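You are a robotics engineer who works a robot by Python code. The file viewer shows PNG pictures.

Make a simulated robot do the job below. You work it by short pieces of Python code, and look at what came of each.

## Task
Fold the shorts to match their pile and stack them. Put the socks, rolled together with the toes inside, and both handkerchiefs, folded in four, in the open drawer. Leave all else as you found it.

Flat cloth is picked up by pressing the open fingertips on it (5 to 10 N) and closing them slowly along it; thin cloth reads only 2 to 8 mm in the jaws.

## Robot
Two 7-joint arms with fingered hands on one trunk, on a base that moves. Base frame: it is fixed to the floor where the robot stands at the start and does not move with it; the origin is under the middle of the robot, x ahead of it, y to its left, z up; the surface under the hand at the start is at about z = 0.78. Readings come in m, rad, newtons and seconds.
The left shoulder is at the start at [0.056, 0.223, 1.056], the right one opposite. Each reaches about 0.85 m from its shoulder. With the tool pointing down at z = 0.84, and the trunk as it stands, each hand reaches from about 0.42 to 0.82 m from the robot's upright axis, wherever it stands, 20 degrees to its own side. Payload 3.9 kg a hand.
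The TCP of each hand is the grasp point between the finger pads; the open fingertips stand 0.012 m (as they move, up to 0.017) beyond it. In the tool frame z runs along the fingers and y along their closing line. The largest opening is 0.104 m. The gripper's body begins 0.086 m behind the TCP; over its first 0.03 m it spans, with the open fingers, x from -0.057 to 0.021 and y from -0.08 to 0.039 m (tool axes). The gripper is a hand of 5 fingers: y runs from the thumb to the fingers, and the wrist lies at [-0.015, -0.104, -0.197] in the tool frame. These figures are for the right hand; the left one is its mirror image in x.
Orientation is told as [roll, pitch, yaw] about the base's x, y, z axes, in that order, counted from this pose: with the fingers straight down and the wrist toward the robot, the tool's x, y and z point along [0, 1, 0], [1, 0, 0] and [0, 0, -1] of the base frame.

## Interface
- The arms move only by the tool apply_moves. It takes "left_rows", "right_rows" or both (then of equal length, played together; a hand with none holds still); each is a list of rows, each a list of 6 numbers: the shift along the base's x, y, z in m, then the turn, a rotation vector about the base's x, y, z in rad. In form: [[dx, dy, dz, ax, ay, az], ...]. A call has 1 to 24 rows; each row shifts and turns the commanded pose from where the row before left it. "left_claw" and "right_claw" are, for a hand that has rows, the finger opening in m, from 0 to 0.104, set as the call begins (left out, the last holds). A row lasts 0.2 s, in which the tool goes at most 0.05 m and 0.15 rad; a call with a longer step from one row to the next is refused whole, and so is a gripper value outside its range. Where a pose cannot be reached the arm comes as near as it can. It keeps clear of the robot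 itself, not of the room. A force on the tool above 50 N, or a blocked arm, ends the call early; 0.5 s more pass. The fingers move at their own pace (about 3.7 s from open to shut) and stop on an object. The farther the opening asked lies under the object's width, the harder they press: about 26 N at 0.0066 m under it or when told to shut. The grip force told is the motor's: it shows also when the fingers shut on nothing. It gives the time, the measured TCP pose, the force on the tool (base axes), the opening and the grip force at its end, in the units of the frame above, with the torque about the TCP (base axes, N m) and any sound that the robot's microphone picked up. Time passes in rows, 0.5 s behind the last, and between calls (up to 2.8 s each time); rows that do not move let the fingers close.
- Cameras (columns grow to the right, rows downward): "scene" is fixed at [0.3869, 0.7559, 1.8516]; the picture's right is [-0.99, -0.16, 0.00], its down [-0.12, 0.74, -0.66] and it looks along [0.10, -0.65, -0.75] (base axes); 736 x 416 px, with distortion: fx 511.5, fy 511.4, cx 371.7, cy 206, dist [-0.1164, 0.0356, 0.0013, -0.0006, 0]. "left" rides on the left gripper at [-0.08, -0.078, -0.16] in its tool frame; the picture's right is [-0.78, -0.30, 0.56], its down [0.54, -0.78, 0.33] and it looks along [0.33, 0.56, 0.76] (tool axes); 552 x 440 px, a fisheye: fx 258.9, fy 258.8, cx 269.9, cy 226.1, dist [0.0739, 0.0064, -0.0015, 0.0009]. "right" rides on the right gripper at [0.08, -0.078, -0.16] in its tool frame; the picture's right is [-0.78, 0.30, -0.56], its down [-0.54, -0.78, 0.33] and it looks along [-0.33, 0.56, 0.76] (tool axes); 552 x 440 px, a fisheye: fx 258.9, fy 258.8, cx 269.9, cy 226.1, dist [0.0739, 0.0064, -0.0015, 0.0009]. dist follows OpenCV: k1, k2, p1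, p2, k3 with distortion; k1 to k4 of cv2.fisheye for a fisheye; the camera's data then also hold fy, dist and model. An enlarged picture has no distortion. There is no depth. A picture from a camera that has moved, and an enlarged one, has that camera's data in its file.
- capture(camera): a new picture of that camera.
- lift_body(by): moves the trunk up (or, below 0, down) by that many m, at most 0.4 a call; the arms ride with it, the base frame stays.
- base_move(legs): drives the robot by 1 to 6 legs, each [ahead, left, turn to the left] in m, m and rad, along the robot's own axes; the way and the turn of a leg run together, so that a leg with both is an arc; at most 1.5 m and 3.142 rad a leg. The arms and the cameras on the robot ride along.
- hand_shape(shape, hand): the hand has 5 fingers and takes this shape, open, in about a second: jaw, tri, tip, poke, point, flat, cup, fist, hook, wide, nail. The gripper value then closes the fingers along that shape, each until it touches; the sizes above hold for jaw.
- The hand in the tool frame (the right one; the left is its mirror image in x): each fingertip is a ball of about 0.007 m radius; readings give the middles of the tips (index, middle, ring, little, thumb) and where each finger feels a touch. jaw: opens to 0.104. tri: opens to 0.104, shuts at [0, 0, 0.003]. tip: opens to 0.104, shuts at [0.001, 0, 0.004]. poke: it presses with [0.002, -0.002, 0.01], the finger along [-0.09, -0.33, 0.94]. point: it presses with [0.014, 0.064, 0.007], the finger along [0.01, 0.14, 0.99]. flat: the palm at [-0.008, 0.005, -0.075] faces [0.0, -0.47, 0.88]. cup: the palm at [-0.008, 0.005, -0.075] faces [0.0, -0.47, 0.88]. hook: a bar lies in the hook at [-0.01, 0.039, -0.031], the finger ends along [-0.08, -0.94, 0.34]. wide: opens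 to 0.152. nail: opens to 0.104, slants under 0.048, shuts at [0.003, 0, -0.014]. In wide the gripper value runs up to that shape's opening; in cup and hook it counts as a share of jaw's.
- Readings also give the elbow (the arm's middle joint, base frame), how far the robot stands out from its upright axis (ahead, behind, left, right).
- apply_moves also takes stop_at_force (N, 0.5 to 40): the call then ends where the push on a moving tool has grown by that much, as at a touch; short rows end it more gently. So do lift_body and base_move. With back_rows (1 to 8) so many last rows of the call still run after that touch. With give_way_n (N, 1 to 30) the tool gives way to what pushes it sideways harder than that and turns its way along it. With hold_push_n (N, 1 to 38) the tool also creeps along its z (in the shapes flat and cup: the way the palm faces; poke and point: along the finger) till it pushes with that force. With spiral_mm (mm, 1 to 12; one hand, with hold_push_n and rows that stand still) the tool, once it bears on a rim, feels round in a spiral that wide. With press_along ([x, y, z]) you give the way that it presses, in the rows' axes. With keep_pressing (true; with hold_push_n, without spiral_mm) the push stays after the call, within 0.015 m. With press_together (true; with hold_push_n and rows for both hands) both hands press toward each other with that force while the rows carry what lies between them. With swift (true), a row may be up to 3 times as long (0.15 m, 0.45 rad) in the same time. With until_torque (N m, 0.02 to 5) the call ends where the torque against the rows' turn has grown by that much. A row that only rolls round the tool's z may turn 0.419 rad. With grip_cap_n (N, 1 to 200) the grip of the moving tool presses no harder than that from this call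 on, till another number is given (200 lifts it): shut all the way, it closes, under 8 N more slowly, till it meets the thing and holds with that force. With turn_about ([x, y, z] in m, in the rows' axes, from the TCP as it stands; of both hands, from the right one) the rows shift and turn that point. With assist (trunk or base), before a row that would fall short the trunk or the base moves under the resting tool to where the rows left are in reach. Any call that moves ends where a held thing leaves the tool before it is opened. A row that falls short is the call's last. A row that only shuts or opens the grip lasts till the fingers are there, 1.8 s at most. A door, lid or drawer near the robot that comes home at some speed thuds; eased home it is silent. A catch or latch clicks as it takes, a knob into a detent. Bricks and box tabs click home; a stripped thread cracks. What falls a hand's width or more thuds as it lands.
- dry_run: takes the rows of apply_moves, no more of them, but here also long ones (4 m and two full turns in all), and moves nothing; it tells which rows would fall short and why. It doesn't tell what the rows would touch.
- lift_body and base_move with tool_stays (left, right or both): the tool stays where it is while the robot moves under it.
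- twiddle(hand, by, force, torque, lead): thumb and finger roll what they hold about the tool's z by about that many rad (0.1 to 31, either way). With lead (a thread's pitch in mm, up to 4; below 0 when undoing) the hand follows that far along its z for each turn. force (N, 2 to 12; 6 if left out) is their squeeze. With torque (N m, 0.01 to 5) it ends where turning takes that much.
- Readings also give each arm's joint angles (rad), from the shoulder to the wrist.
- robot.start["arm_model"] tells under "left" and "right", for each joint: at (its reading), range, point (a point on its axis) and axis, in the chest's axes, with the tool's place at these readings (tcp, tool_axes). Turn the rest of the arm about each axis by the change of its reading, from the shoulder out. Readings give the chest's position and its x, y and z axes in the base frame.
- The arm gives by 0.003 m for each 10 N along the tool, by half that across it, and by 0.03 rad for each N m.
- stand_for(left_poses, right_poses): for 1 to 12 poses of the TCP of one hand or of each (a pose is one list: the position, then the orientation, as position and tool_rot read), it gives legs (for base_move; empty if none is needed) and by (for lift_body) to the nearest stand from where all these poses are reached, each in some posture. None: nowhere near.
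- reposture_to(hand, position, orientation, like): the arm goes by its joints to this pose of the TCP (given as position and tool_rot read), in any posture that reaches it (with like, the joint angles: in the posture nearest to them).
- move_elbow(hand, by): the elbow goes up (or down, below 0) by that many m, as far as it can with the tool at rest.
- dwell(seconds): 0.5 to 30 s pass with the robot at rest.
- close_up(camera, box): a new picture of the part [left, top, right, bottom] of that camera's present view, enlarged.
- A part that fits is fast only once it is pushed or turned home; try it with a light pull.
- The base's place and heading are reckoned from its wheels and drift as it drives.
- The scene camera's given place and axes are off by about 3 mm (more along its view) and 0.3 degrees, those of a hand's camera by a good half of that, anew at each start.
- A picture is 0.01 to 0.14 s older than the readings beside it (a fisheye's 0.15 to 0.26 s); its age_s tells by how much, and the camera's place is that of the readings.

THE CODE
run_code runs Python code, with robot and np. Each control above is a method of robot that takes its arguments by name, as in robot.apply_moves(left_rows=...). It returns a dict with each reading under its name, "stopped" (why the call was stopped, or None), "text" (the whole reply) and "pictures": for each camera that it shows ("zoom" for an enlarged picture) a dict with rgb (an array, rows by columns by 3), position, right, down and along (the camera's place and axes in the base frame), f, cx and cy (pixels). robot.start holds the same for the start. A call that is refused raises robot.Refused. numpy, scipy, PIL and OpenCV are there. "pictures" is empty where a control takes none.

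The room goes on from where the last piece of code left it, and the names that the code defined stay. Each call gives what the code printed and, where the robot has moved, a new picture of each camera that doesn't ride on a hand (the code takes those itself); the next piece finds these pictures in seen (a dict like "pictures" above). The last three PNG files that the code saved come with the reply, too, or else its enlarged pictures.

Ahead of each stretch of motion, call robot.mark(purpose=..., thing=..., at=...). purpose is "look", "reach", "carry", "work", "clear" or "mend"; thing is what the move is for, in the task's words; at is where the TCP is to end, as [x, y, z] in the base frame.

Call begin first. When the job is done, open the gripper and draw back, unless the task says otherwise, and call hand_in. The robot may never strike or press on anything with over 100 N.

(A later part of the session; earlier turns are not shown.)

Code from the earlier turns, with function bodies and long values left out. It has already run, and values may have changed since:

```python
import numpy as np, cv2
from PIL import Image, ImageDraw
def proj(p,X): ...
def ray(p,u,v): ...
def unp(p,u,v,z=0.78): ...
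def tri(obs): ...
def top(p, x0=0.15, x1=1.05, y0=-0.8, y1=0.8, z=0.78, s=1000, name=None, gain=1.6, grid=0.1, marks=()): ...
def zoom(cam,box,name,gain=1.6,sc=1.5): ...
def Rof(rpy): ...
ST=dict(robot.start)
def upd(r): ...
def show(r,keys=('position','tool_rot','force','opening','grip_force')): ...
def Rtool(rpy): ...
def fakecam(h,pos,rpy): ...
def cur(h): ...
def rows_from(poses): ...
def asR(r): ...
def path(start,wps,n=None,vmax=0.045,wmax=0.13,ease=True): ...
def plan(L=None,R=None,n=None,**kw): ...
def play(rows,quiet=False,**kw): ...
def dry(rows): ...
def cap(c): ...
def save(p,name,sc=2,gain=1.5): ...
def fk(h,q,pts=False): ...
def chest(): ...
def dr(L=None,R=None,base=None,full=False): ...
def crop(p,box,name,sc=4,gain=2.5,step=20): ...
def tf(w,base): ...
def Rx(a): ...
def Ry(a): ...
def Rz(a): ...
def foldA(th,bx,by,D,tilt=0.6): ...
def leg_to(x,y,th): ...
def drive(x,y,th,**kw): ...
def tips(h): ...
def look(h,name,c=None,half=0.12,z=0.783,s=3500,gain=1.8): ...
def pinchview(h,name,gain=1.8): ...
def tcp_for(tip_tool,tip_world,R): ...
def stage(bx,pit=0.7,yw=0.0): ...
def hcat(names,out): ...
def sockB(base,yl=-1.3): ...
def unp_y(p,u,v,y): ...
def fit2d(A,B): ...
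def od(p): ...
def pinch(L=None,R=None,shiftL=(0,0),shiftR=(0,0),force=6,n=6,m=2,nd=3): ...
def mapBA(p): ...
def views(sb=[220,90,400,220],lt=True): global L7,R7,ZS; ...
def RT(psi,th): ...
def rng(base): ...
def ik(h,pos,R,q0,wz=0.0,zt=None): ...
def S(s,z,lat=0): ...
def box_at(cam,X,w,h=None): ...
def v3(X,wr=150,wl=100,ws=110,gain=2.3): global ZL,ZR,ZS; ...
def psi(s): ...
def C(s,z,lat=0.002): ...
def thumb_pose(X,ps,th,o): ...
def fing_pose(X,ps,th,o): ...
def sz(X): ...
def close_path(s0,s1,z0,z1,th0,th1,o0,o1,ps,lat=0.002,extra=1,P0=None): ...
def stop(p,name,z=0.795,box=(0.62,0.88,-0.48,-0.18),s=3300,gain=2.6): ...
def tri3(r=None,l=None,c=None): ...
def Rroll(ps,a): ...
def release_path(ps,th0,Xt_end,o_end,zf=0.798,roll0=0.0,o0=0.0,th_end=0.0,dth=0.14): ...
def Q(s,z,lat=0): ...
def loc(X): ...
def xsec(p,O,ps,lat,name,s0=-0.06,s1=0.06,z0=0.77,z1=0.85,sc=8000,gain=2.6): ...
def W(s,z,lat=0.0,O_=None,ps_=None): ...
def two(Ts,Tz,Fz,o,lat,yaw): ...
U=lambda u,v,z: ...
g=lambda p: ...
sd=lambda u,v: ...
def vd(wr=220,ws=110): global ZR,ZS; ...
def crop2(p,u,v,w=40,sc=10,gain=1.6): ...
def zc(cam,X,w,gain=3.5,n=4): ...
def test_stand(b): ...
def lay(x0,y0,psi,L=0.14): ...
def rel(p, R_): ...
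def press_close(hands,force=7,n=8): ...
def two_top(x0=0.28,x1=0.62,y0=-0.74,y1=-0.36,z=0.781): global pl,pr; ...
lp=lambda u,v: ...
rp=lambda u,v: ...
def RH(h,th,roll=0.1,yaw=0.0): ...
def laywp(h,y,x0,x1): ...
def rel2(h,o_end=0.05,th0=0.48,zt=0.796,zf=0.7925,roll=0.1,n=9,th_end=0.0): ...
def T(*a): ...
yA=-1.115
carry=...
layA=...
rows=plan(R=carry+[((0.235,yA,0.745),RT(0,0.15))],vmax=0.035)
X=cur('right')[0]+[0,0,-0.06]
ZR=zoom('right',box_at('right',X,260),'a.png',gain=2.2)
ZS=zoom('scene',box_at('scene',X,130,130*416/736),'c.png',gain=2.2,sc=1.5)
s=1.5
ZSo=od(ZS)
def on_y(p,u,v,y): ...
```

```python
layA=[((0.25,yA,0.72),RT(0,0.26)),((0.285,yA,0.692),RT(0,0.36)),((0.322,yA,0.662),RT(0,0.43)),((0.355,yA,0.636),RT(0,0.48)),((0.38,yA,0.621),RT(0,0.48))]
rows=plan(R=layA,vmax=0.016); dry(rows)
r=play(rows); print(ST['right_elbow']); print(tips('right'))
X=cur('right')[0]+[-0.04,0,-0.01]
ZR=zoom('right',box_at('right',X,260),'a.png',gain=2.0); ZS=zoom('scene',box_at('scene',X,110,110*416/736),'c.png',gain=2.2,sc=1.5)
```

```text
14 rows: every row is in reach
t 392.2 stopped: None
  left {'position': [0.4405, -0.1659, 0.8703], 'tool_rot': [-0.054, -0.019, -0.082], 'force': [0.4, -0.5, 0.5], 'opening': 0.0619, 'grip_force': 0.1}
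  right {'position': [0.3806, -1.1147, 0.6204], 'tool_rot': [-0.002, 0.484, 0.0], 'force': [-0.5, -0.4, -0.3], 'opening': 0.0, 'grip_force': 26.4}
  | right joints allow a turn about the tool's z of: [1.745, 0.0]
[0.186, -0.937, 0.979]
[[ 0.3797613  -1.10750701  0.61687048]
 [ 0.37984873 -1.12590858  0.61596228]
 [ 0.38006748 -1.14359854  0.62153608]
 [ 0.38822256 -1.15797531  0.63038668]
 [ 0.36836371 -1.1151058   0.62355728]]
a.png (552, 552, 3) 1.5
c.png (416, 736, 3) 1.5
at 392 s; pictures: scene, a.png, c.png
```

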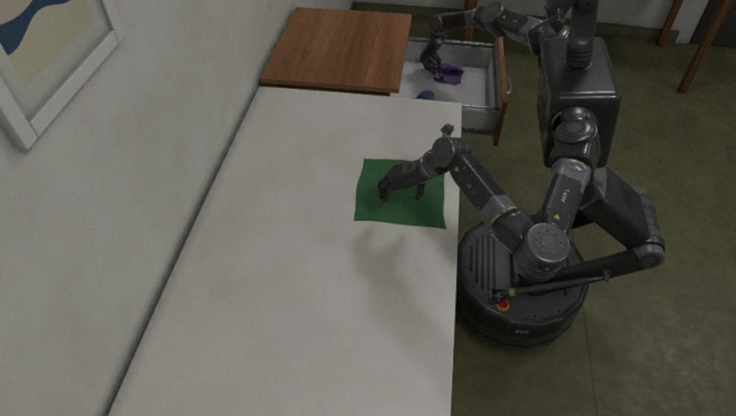

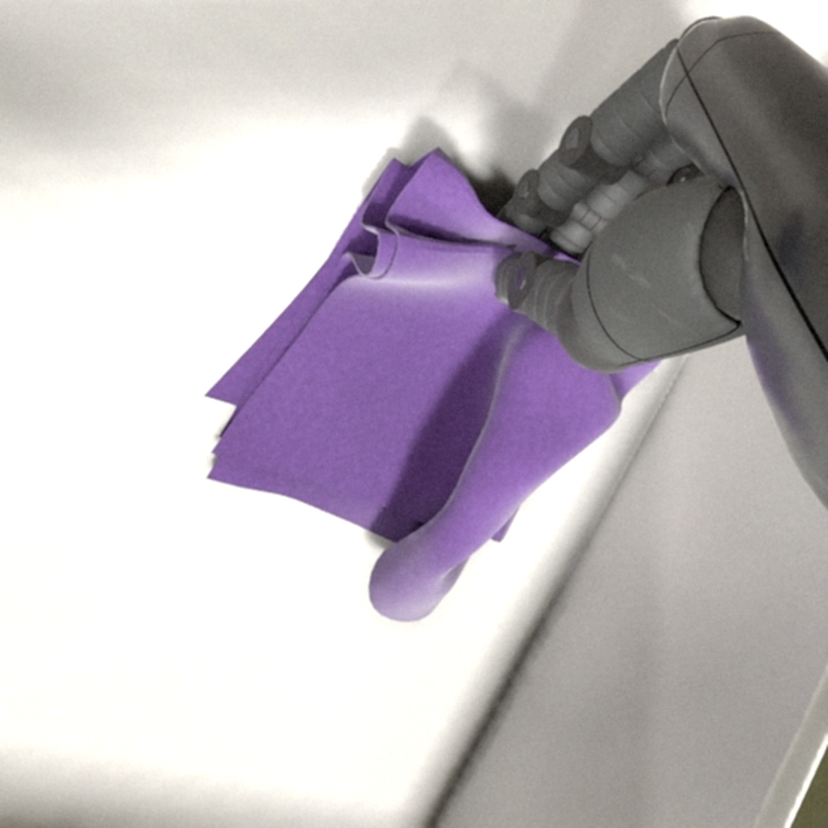

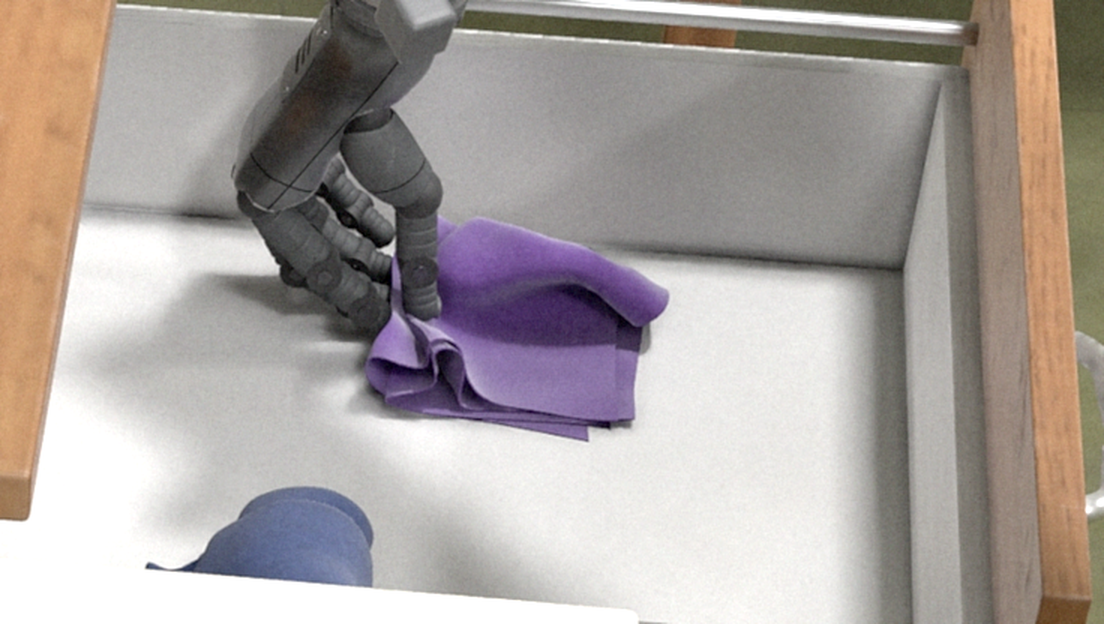

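```python
rr=rel2('right',o_end=0.05,th0=0.48,zt=0.618,zf=0.6135,roll=0.0)
t=dry({'right_rows':rr})
if 'every row' in t:
    robot.mark(purpose='clear',thing='purple handkerchief',at=[0.40,yA,0.618])
    r=play({'right_rows':rr},right_claw=0.05); print(tips('right'))
    X=np.array([0.34,yA,0.61])
    ZR=zoom('right',box_at('right',X,260),'a.png',gain=2.0); ZS=zoom('scene',box_at('scene',X,110,110*416/736),'c.png',gain=2.2,sc=1.5)
```

```text
9 rows: every row is in reach
t 394.6 stopped: None
  left {'position': [0.4403, -0.1661, 0.8706], 'tool_rot': [-0.054, -0.019, -0.082], 'force': [0.8, -0.6, 0.2], 'opening': 0.0619, 'grip_force': 0.1}
  right {'position': [0.4003, -1.1158, 0.6221], 'tool_rot': [-0.003, -0.002, -0.002], 'force': [0.3, -0.4, -0.2], 'opening': 0.0498, 'grip_force': 0.1}
  | right joints allow a turn about the tool's z of: [0.175, -0.349]
[[ 0.43281807 -1.11097765  0.61795033]
 [ 0.43158618 -1.12677485  0.61809533]
 [ 0.4324437  -1.14456632  0.6215505 ]
 [ 0.43379248 -1.15793238  0.63379342]
 [ 0.36750692 -1.11524312  0.61913292]]
a.png (552, 552, 3) 1.5
c.png (416, 736, 3) 1.5
at 395 s; pictures: scene, a.png, c.png
```

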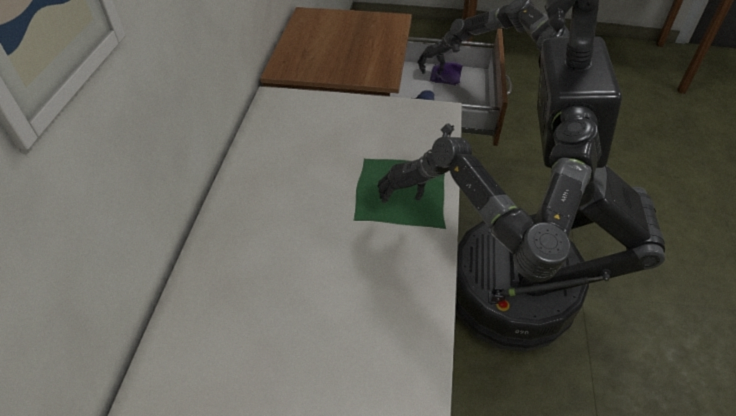

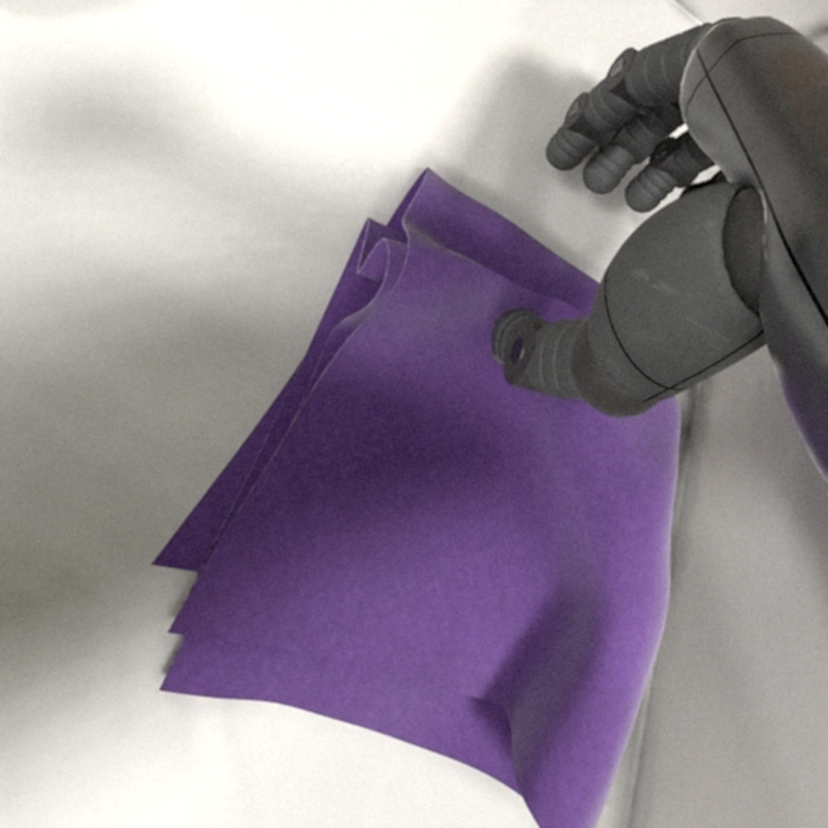

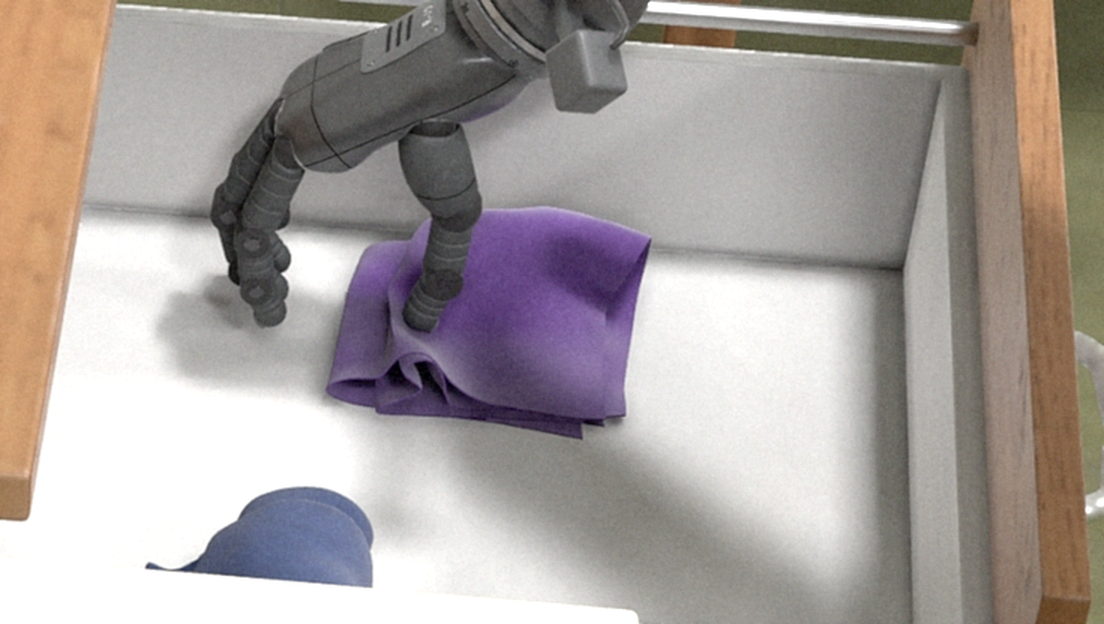

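```python
robot.mark(purpose='clear',thing='purple handkerchief',at=[0.37,yA,0.71])
rows=plan(R=[((0.402,yA,0.66),RT(0,0.03)),((0.375,yA,0.71),RT(0,0.1))],vmax=0.02); t=dry(rows)
if 'every row' in t:
    r=play(rows)
    X=np.array([0.34,yA,0.61])
    ZR=zoom('right',box_at('right',X,200),'a.png',gain=2.0); ZS=zoom('scene',box_at('scene',X,70,70*416/736),'c.png',gain=2.2,sc=1.5)
    pr=cap('right'); top(pr,x0=0.22,x1=0.46,y0=-1.23,y1=-0.99,z=0.603,s=3200,name='b.png',grid=0.02,gain=2.2)
```

```text
6 rows: every row is in reach
t 396.2 stopped: None
  left {'position': [0.4398, -0.166, 0.8707], 'tool_rot': [-0.054, -0.019, -0.082], 'force': [0.6, -0.6, 0.4], 'opening': 0.0619, 'grip_force': 0.0}
  right {'position': [0.3749, -1.1145, 0.7103], 'tool_rot': [0.005, 0.098, -0.002], 'force': [0.3, -0.5, -0.2], 'opening': 0.0498, 'grip_force': 0.1}
  | right joints allow a turn about the tool's z of: [0.175, -0.698]
a.png (552, 552, 3) 1.5
c.png (416, 736, 3) 1.5
at 396 s; pictures: scene, a.png, c.png, b.png
```

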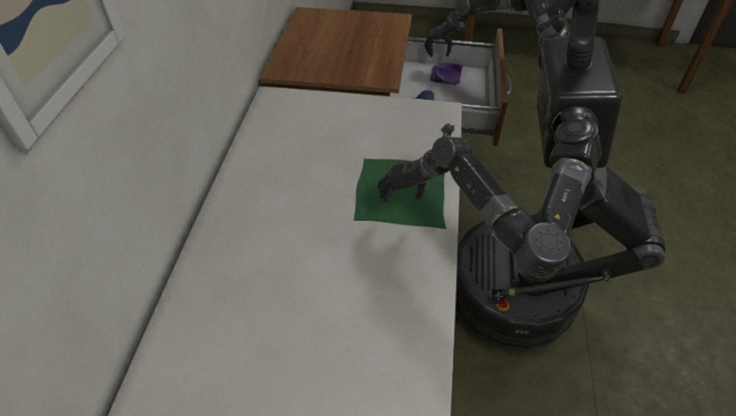

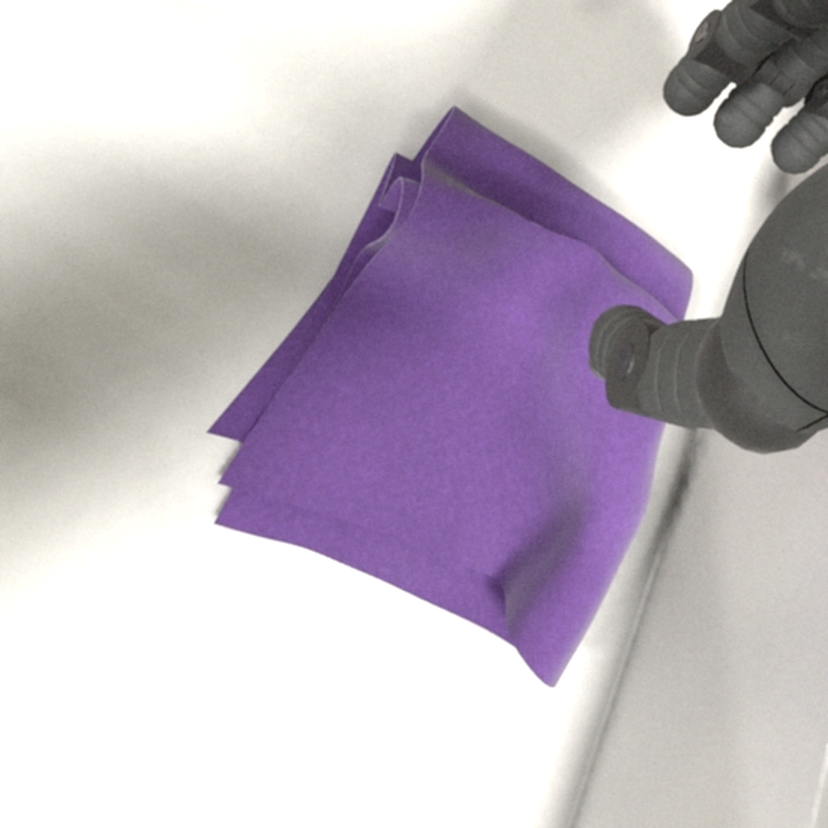

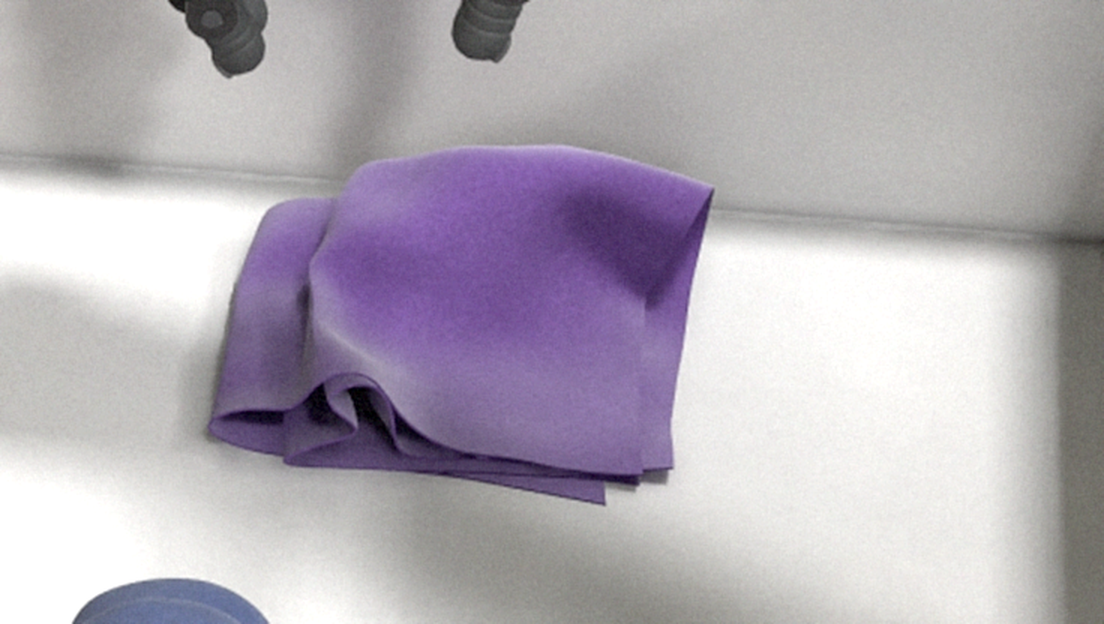

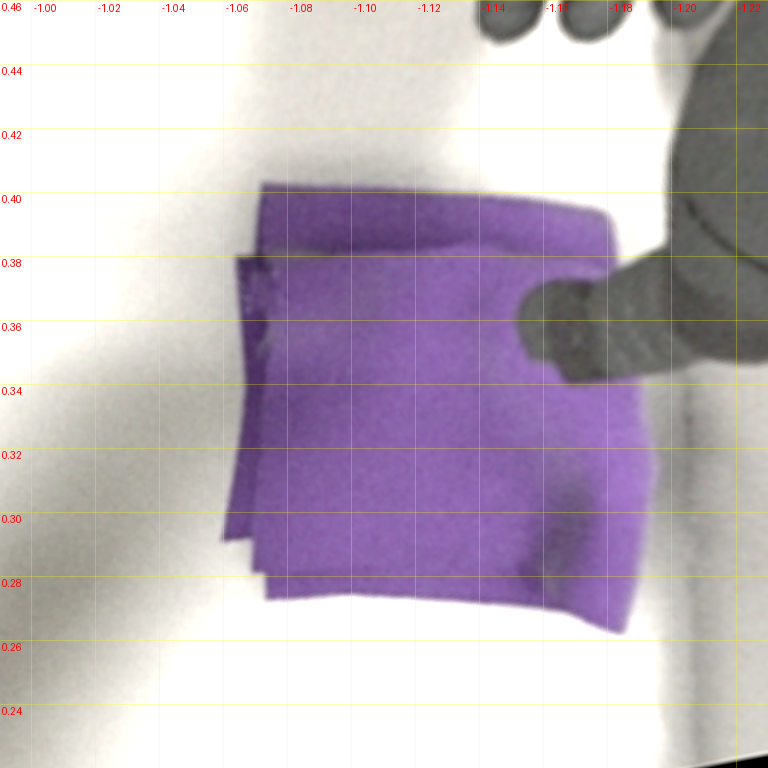

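```python
s=1.5; ZSo=od(ZS)
pts={'bottom corner':((207,432),(604,503)),'c2':((215,523),(673,467)),'c top':((218,483),(639,484)),'fold corner near':((455,106),(209,428)),'inner fold':((395,153),(285,461)),'hump':((402,178),(340,376)),'far top corner':((553,686),(712,188)),'far fold corner':((692,272),(272,207)),'dimple':((503,590),(645,297))}
for k,(a,b) in pts.items(): 
    X,e=tri([(ZR,a[0]/s,a[1]/s),(ZSo,b[0]/s,b[1]/s)]); print(k,np.round(X,4),e)
```

```text
bottom corner [ 0.2943 -1.0599  0.6021] [array([  6.1, -10.1]), array([ 9.7, -0.1])]
c2 [ 0.2765 -1.073   0.6069] [array([  5.5, -10.7]), array([ 9.3, -0.9])]
c top [ 0.2848 -1.069   0.6032] [array([  6.2, -11.3]), array([10.4, -0.6])]
fold corner near [ 0.4058 -1.0739  0.6042] [array([ 4.4, -4.3]), array([6.4, 3.3])]
inner fold [ 0.3833 -1.0651  0.6018] [array([ 5.1, -5.5]), array([7.7, 3.1])]
hump [ 0.3711 -1.0674  0.6293] [array([ 5.1, -5.8]), array([7.3, 2.7])]
far top corner [ 0.2719 -1.1669  0.636 ] [array([  2.5, -12.4]), array([ 9.6, -1.9])]
far fold corner [ 0.3953 -1.18    0.6071] [array([ 3.8, -4. ]), array([6. , 3.7])]
dimple [ 0.2853 -1.1569  0.6052] [array([  4.2, -13. ]), array([12.1, -0.9])]
at 396 s; pictures: none, as the robot has not moved
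```

```python
yS=-1.088
R_=RT(0,-0.05)
wp=[((0.345,yS-0.005,0.665),RT(0,0.0)),((0.329,yS,0.622),R_)]
rows=plan(R=wp,vmax=0.018); t=dry(rows)
print(dr(R=wp+[((0.329,yS,0.611),R_),((0.37,yS,0.613),R_),((0.37,yS,0.68),R_)]))
if 'every row' in t:
    robot.mark(purpose='work',thing='purple handkerchief (smooth flat)',at=[0.37,yS,0.614])
    r=play(rows,right_claw=0.015); print(ST['right_elbow']); print(tips('right'))
    X=np.array([0.34,yA,0.61])
    ZR=zoom('right',box_at('right',X,260),'a.png',gain=2.0); ZS=zoom('scene',box_at('scene',X+[-0.05,0,0.07],140,140*416/736),'c.png',gain=2.2,sc=1.5)
```

```text
7 rows: every row is in reach
every row is in reach
t 400.2 stopped: None
  left {'position': [0.4396, -0.166, 0.8709], 'tool_rot': [-0.054, -0.021, -0.082], 'force': [0.8, -0.5, 0.4], 'opening': 0.0619, 'grip_force': 0.0}
  right {'position': [0.3289, -1.0884, 0.6216], 'tool_rot': [-0.004, -0.047, 0.002], 'force': [0.6, -0.4, 0.1], 'opening': 0.0145, 'grip_force': 0.1}
  | right joints allow a turn about the tool's z of: [0.175, -1.047]
[-0.026, -0.945, 0.91]
[[ 0.34281814 -1.082293    0.61702507]
 [ 0.34378711 -1.09948576  0.61843933]
 [ 0.34325299 -1.11597273  0.62198258]
 [ 0.34557133 -1.1312164   0.63506561]
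 [ 0.31421505 -1.08843777  0.61880699]]
a.png (552, 552, 3) 1.5
c.png (416, 736, 3) 1.5
at 400 s; pictures: scene, a.png, c.png
```

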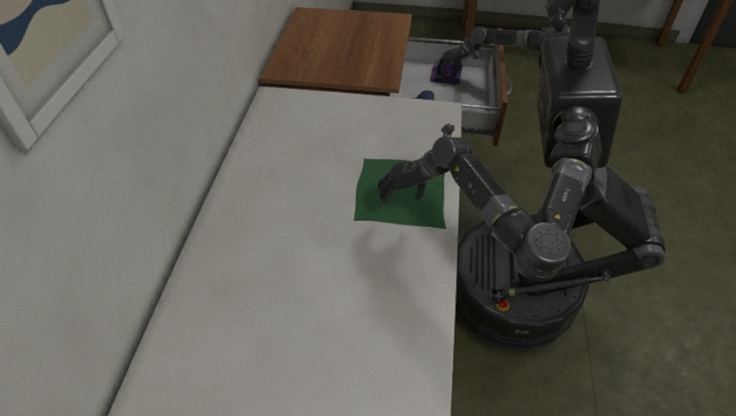

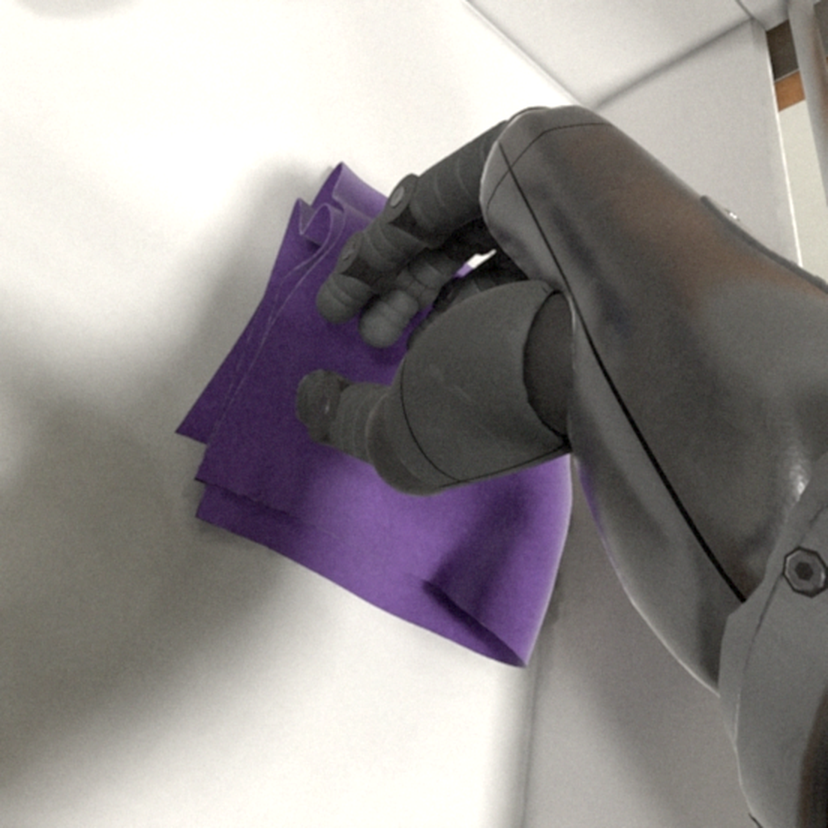

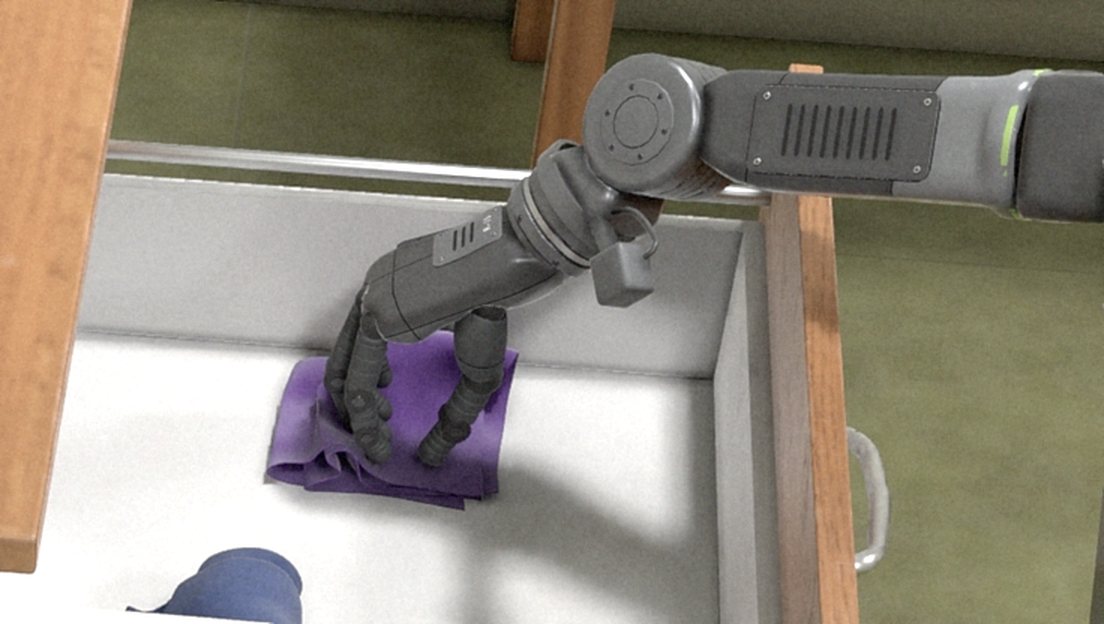

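```python
R1=Rx(0.04)*RT(0,-0.085)
rows=plan(R=[((0.329,yS,0.6125),R1)],n=3)
r=play(rows,stop_at_force=2.0); print(tips('right'), ST['right_elbow'], ST.get('right_touch'))
```

```text
t 401.6 stopped: stopped in row 3 (right hand): the force on the tool changed by as much as was asked; the commanded pose now lies on the row's line, as far along as the tool got
  left {'position': [0.4395, -0.1657, 0.8708], 'tool_rot': [-0.054, -0.021, -0.082], 'force': [0.6, -0.7, 0.5], 'opening': 0.0619, 'grip_force': 0.1}
  right {'position': [0.3289, -1.0877, 0.6157], 'tool_rot': [0.037, -0.073, 0.0], 'force': [0.5, -0.9, 1.4], 'opening': 0.0153, 'grip_force': 0.0}
  | right joints allow a turn about the tool's z of: [0.175, -0.873]
  | stopped in row 3 (right hand): the force on the tool changed by as much as was asked; the commanded pose now lies on the row's line, as far along as the tool got
[[ 0.34292606 -1.08141182  0.61174166]
 [ 0.34387505 -1.09864814  0.61247568]
 [ 0.34326553 -1.11526631  0.61532606]
 [ 0.34525887 -1.13103303  0.62782995]
 [ 0.31429248 -1.08762232  0.61252759]] [-0.023, -0.94, 0.899] [None, None, None, None, [0.0032, -0.0157, 0.0128]]
at 402 s; pictures: scene
```

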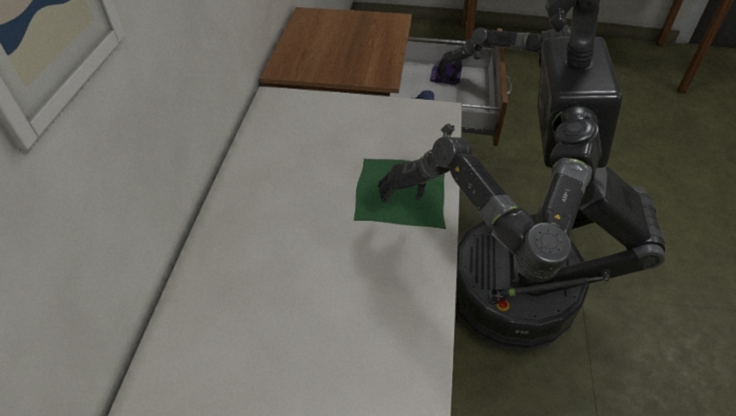

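```python
def sweep(h,o0,o_end,Rf,dz=-0.0003):
    X0=tips(h)[4].copy(); X0[2]+=dz; n=int(np.ceil((o_end-o0)/0.0056)); poses=[cur(h)]
    loc0=np.array(ST[f'{h}_fingertips'][4]); 
    for k in range(1,n+1):
        o=min(o_end,o0+0.0056*k); R=Rf(k/n)
        poses.append((tcp_for([loc0[0],loc0[1]-(o-o0)/2,loc0[2]],X0,R),R))
    return rows_from(poses)
print(ST['right_fingertips'])
rr=sweep('right',0.0153,0.088,lambda f:Rx(0.04)*RT(0,-0.073+0.023*f))
print(np.round(np.sum(rr,0),4)); t=dry({'right_rows':rr})
if 'every row' in t:
    r=play({'right_rows':rr},right_claw=0.088); print(tips('right'), ST['right_elbow'], ST.get('right_touch'))
    X=np.array([0.34,yA,0.61])
    ZR=zoom('right',box_at('right',X,260),'a.png',gain=2.0); ZS=zoom('scene',box_at('scene',X,80,80*416/736),'c.png',gain=2.2,sc=1.5)
```

```text
[[0.0061, 0.0137, 0.0052], [-0.0111, 0.0147, 0.0039], [-0.0276, 0.0143, 0.0004], [-0.0429, 0.0172, -0.0125], [0.0, -0.0148, 0.0021]]
[ 0.0364 -0.0001  0.0012  0.0031  0.023  -0.0018]
13 rows: every row is in reach
t 404.6 stopped: None
  left {'position': [0.4398, -0.1659, 0.8707], 'tool_rot': [-0.054, -0.021, -0.082], 'force': [0.5, -0.6, 0.4], 'opening': 0.0619, 'grip_force': 0.1}
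  right {'position': [0.3652, -1.0879, 0.6166], 'tool_rot': [0.037, -0.056, -0.009], 'force': [0.3, -0.7, -0.3], 'opening': 0.0867, 'grip_force': 0.1}
  | right joints allow a turn about the tool's z of: [0.175, -0.698]
[[ 0.41649074 -1.08211389  0.61559463]
 [ 0.41609387 -1.09858859  0.61466911]
 [ 0.41581503 -1.11524932  0.61875472]
 [ 0.4143548  -1.13188441  0.63319812]
 [ 0.31375963 -1.08702254  0.61062437]] [0.011, -0.943, 0.897] [None, None, None, None, [0.0032, -0.0157, 0.0128]]
a.png (552, 552, 3) 1.5
c.png (416, 736, 3) 1.5
at 405 s; pictures: scene, a.png, c.png
```

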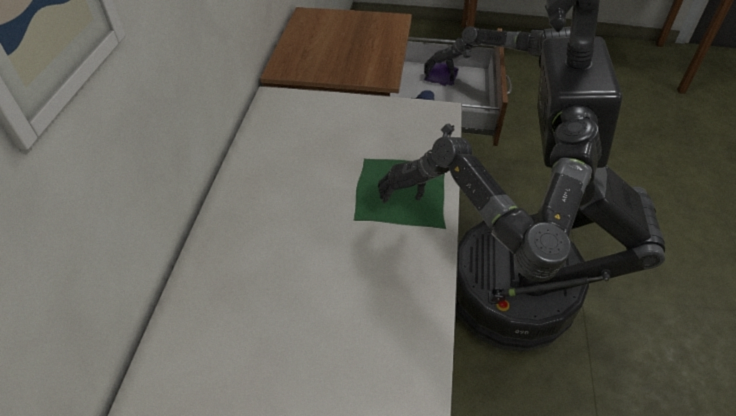

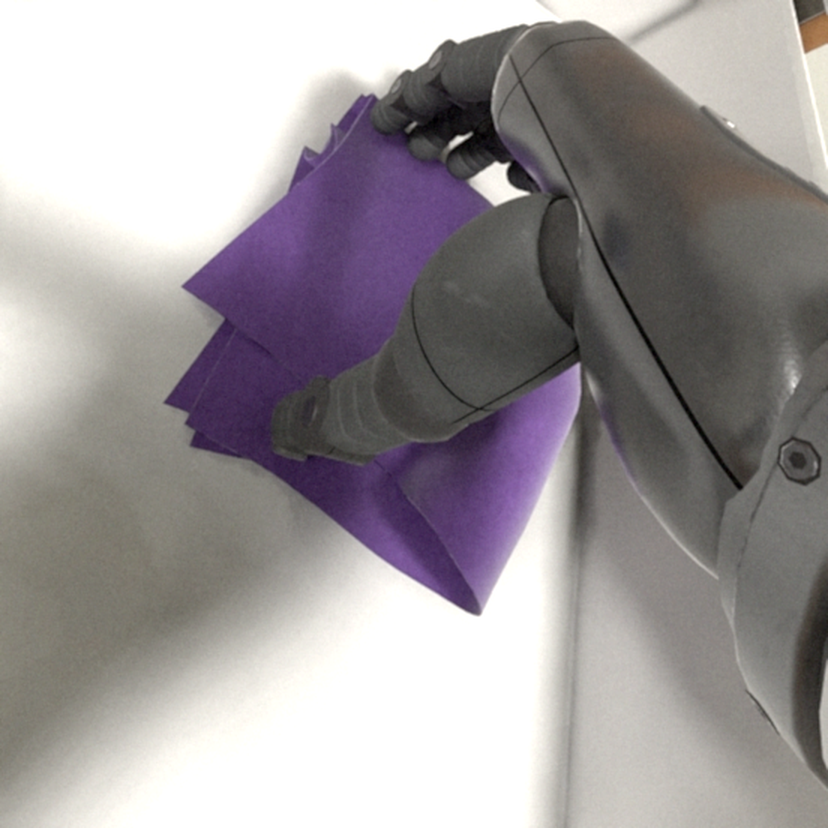

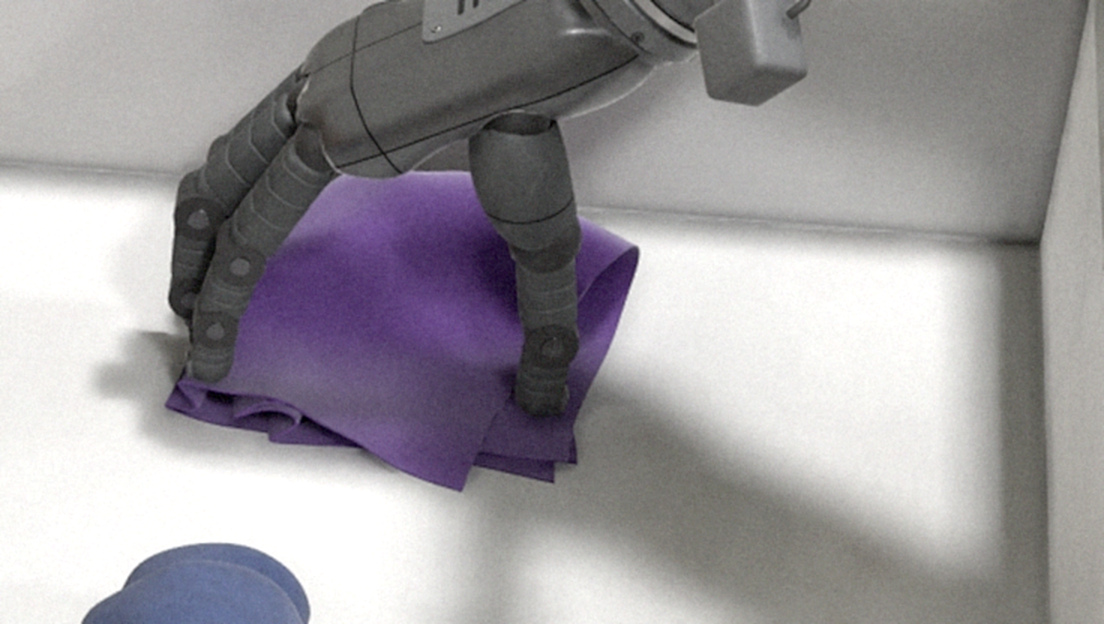

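```python
pr=cap('right'); top(pr,x0=0.22,x1=0.46,y0=-1.23,y1=-0.99,z=0.603,s=3200,name='b.png',grid=0.02,gain=2.6,marks=tips('right'))
a=zc('scene',[0.385,-1.07,0.61],34,gain=3.0); Image.fromarray(a).resize((a.shape[1]*2,a.shape[0]*2),Image.LANCZOS).save('c.png')
a=zc('right',[0.39,-1.07,0.61],70,gain=3.0); Image.fromarray(a).resize((a.shape[1]*3//2,a.shape[0]*3//2),Image.LANCZOS).save('a.png')
s=1.5; ZSo=od(ZS)
pts={'L1':((183,287),(461,490)),'L4':((165,403),(553,482)),'L3':((187,424),(573,461)),'far top corner':((480,614),(638,250)),'fold':((362,95),(166,407)),'inner':((304,147),(270,441))}
for k,(a,b) in pts.items(): 
    X,e=tri([(ZR,a[0]/s,a[1]/s),(ZSo,b[0]/s,b[1]/s)]); print(k,np.round(X,4),e)
```

```text
L1 [ 0.3375 -1.0464  0.6001] [array([ 4.3, -4.5]), array([4.6, 2.5])]
L4 [ 0.3091 -1.0551  0.6003] [array([ 4.3, -6. ]), array([5. , 1.7])]
L3 [ 0.3048 -1.0611  0.6048] [array([ 2.2, -3.3]), array([2.6, 0.8])]
far top corner [ 0.2889 -1.1433  0.6279] [array([ 3.1, -7.8]), array([5.3, 1.9])]
fold [ 0.4326 -1.0764  0.5999] [array([ 3.1, -1.7]), array([2.2, 3.7])]
inner [ 0.3985 -1.0632  0.5997] [array([ 3.7, -2.5]), array([3.1, 3.7])]
at 405 s; pictures: b.png, c.png, a.png
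```

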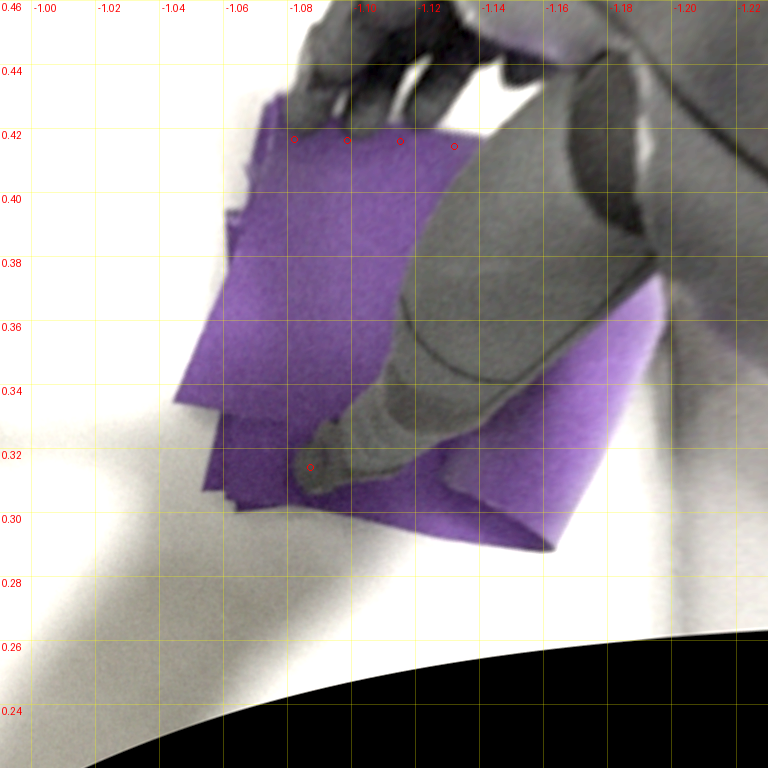

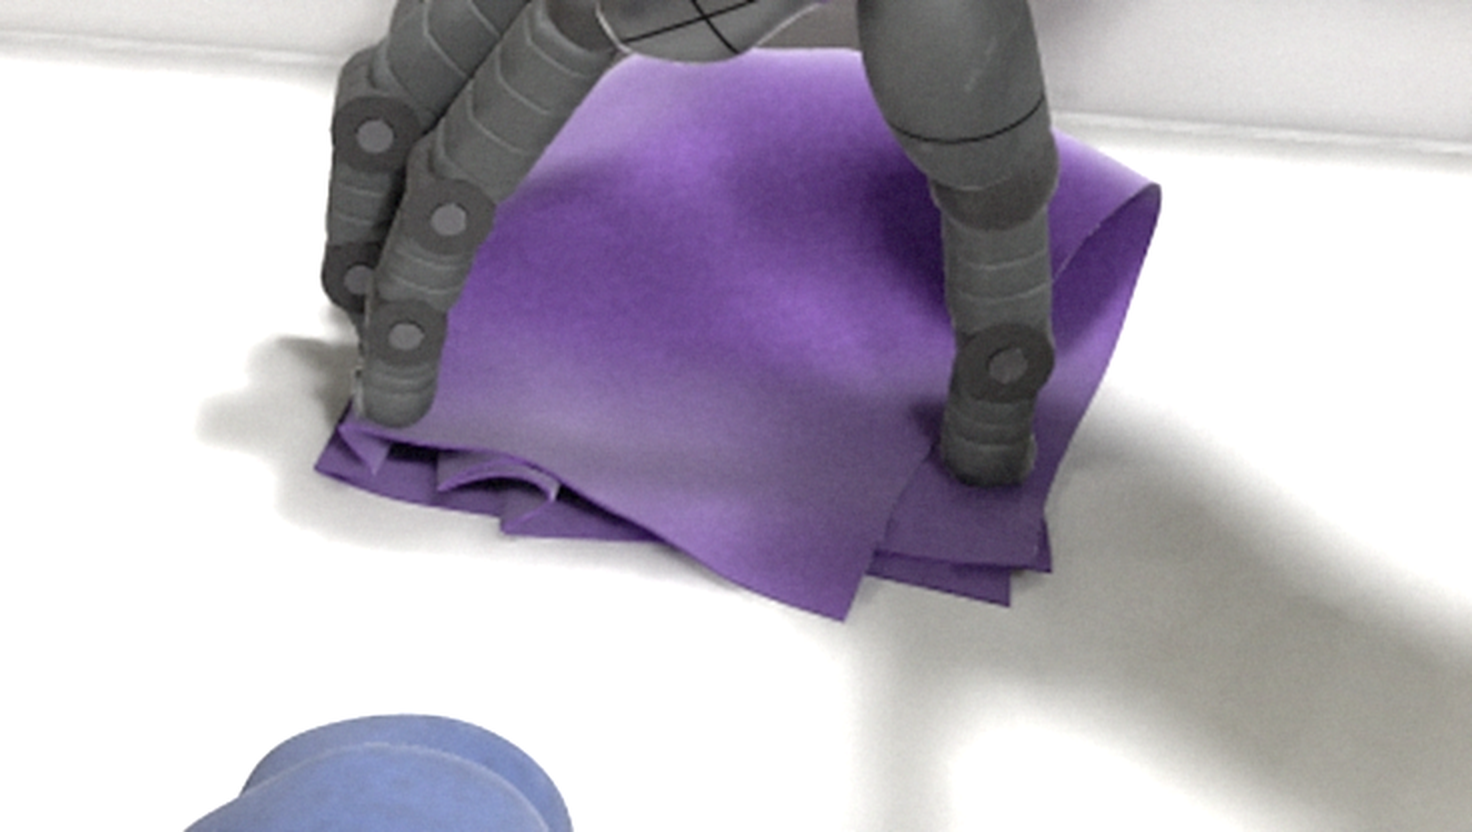

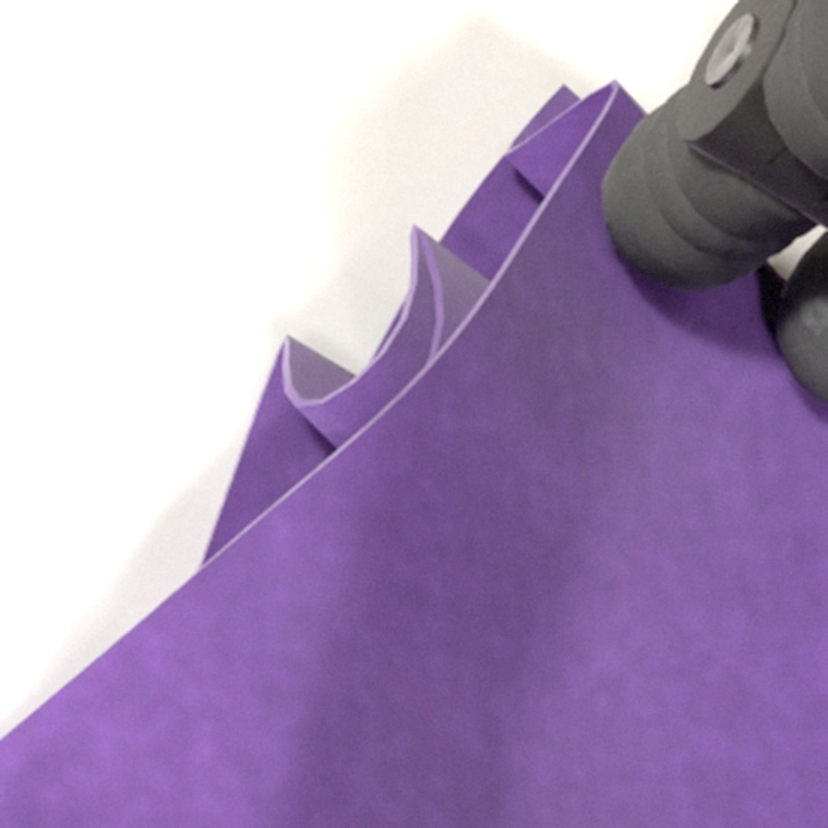

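```python
robot.mark(purpose='clear',thing='purple handkerchief',at=[0.385,-1.09,0.70])
rows=plan(R=[((0.366,yS,0.65),RT(0,-0.03)),((0.39,yS-0.005,0.70),RT(0,0.1))],vmax=0.02); t=dry(rows)
def lookP(X=(0.355,-1.11,0.61),x0=0.24,y0=-1.23):
    global ZR,ZS,pr
    X=np.array(X)
    ZR=zoom('right',box_at('right',X,200),'a.png',gain=2.0); ZS=zoom('scene',box_at('scene',X,70,70*416/736),'c.png',gain=2.2,sc=1.5)
    pr=cap('right'); top(pr,x0=x0,x1=x0+0.24,y0=y0,y1=y0+0.24,z=0.603,s=3200,name='b.png',grid=0.02,gain=2.2)
if 'every row' in t:
    r=play(rows,right_claw=0.1); lookP()
```

```text
6 rows: every row is in reach
t 406.3 stopped: None
  left {'position': [0.44, -0.1661, 0.8703], 'tool_rot': [-0.054, -0.019, -0.082], 'force': [0.3, -0.7, 0.3], 'opening': 0.0619, 'grip_force': 0.1}
  right {'position': [0.3895, -1.0937, 0.6998], 'tool_rot': [-0.005, 0.108, 0.002], 'force': [0.0, -0.1, 0.2], 'opening': 0.097, 'grip_force': 0.0}
  | right joints allow a turn about the tool's z of: [2.618, -0.698]
a.png (552, 552, 3) 1.5
c.png (416, 736, 3) 1.5
at 406 s; pictures: scene, a.png, c.png, b.png
```

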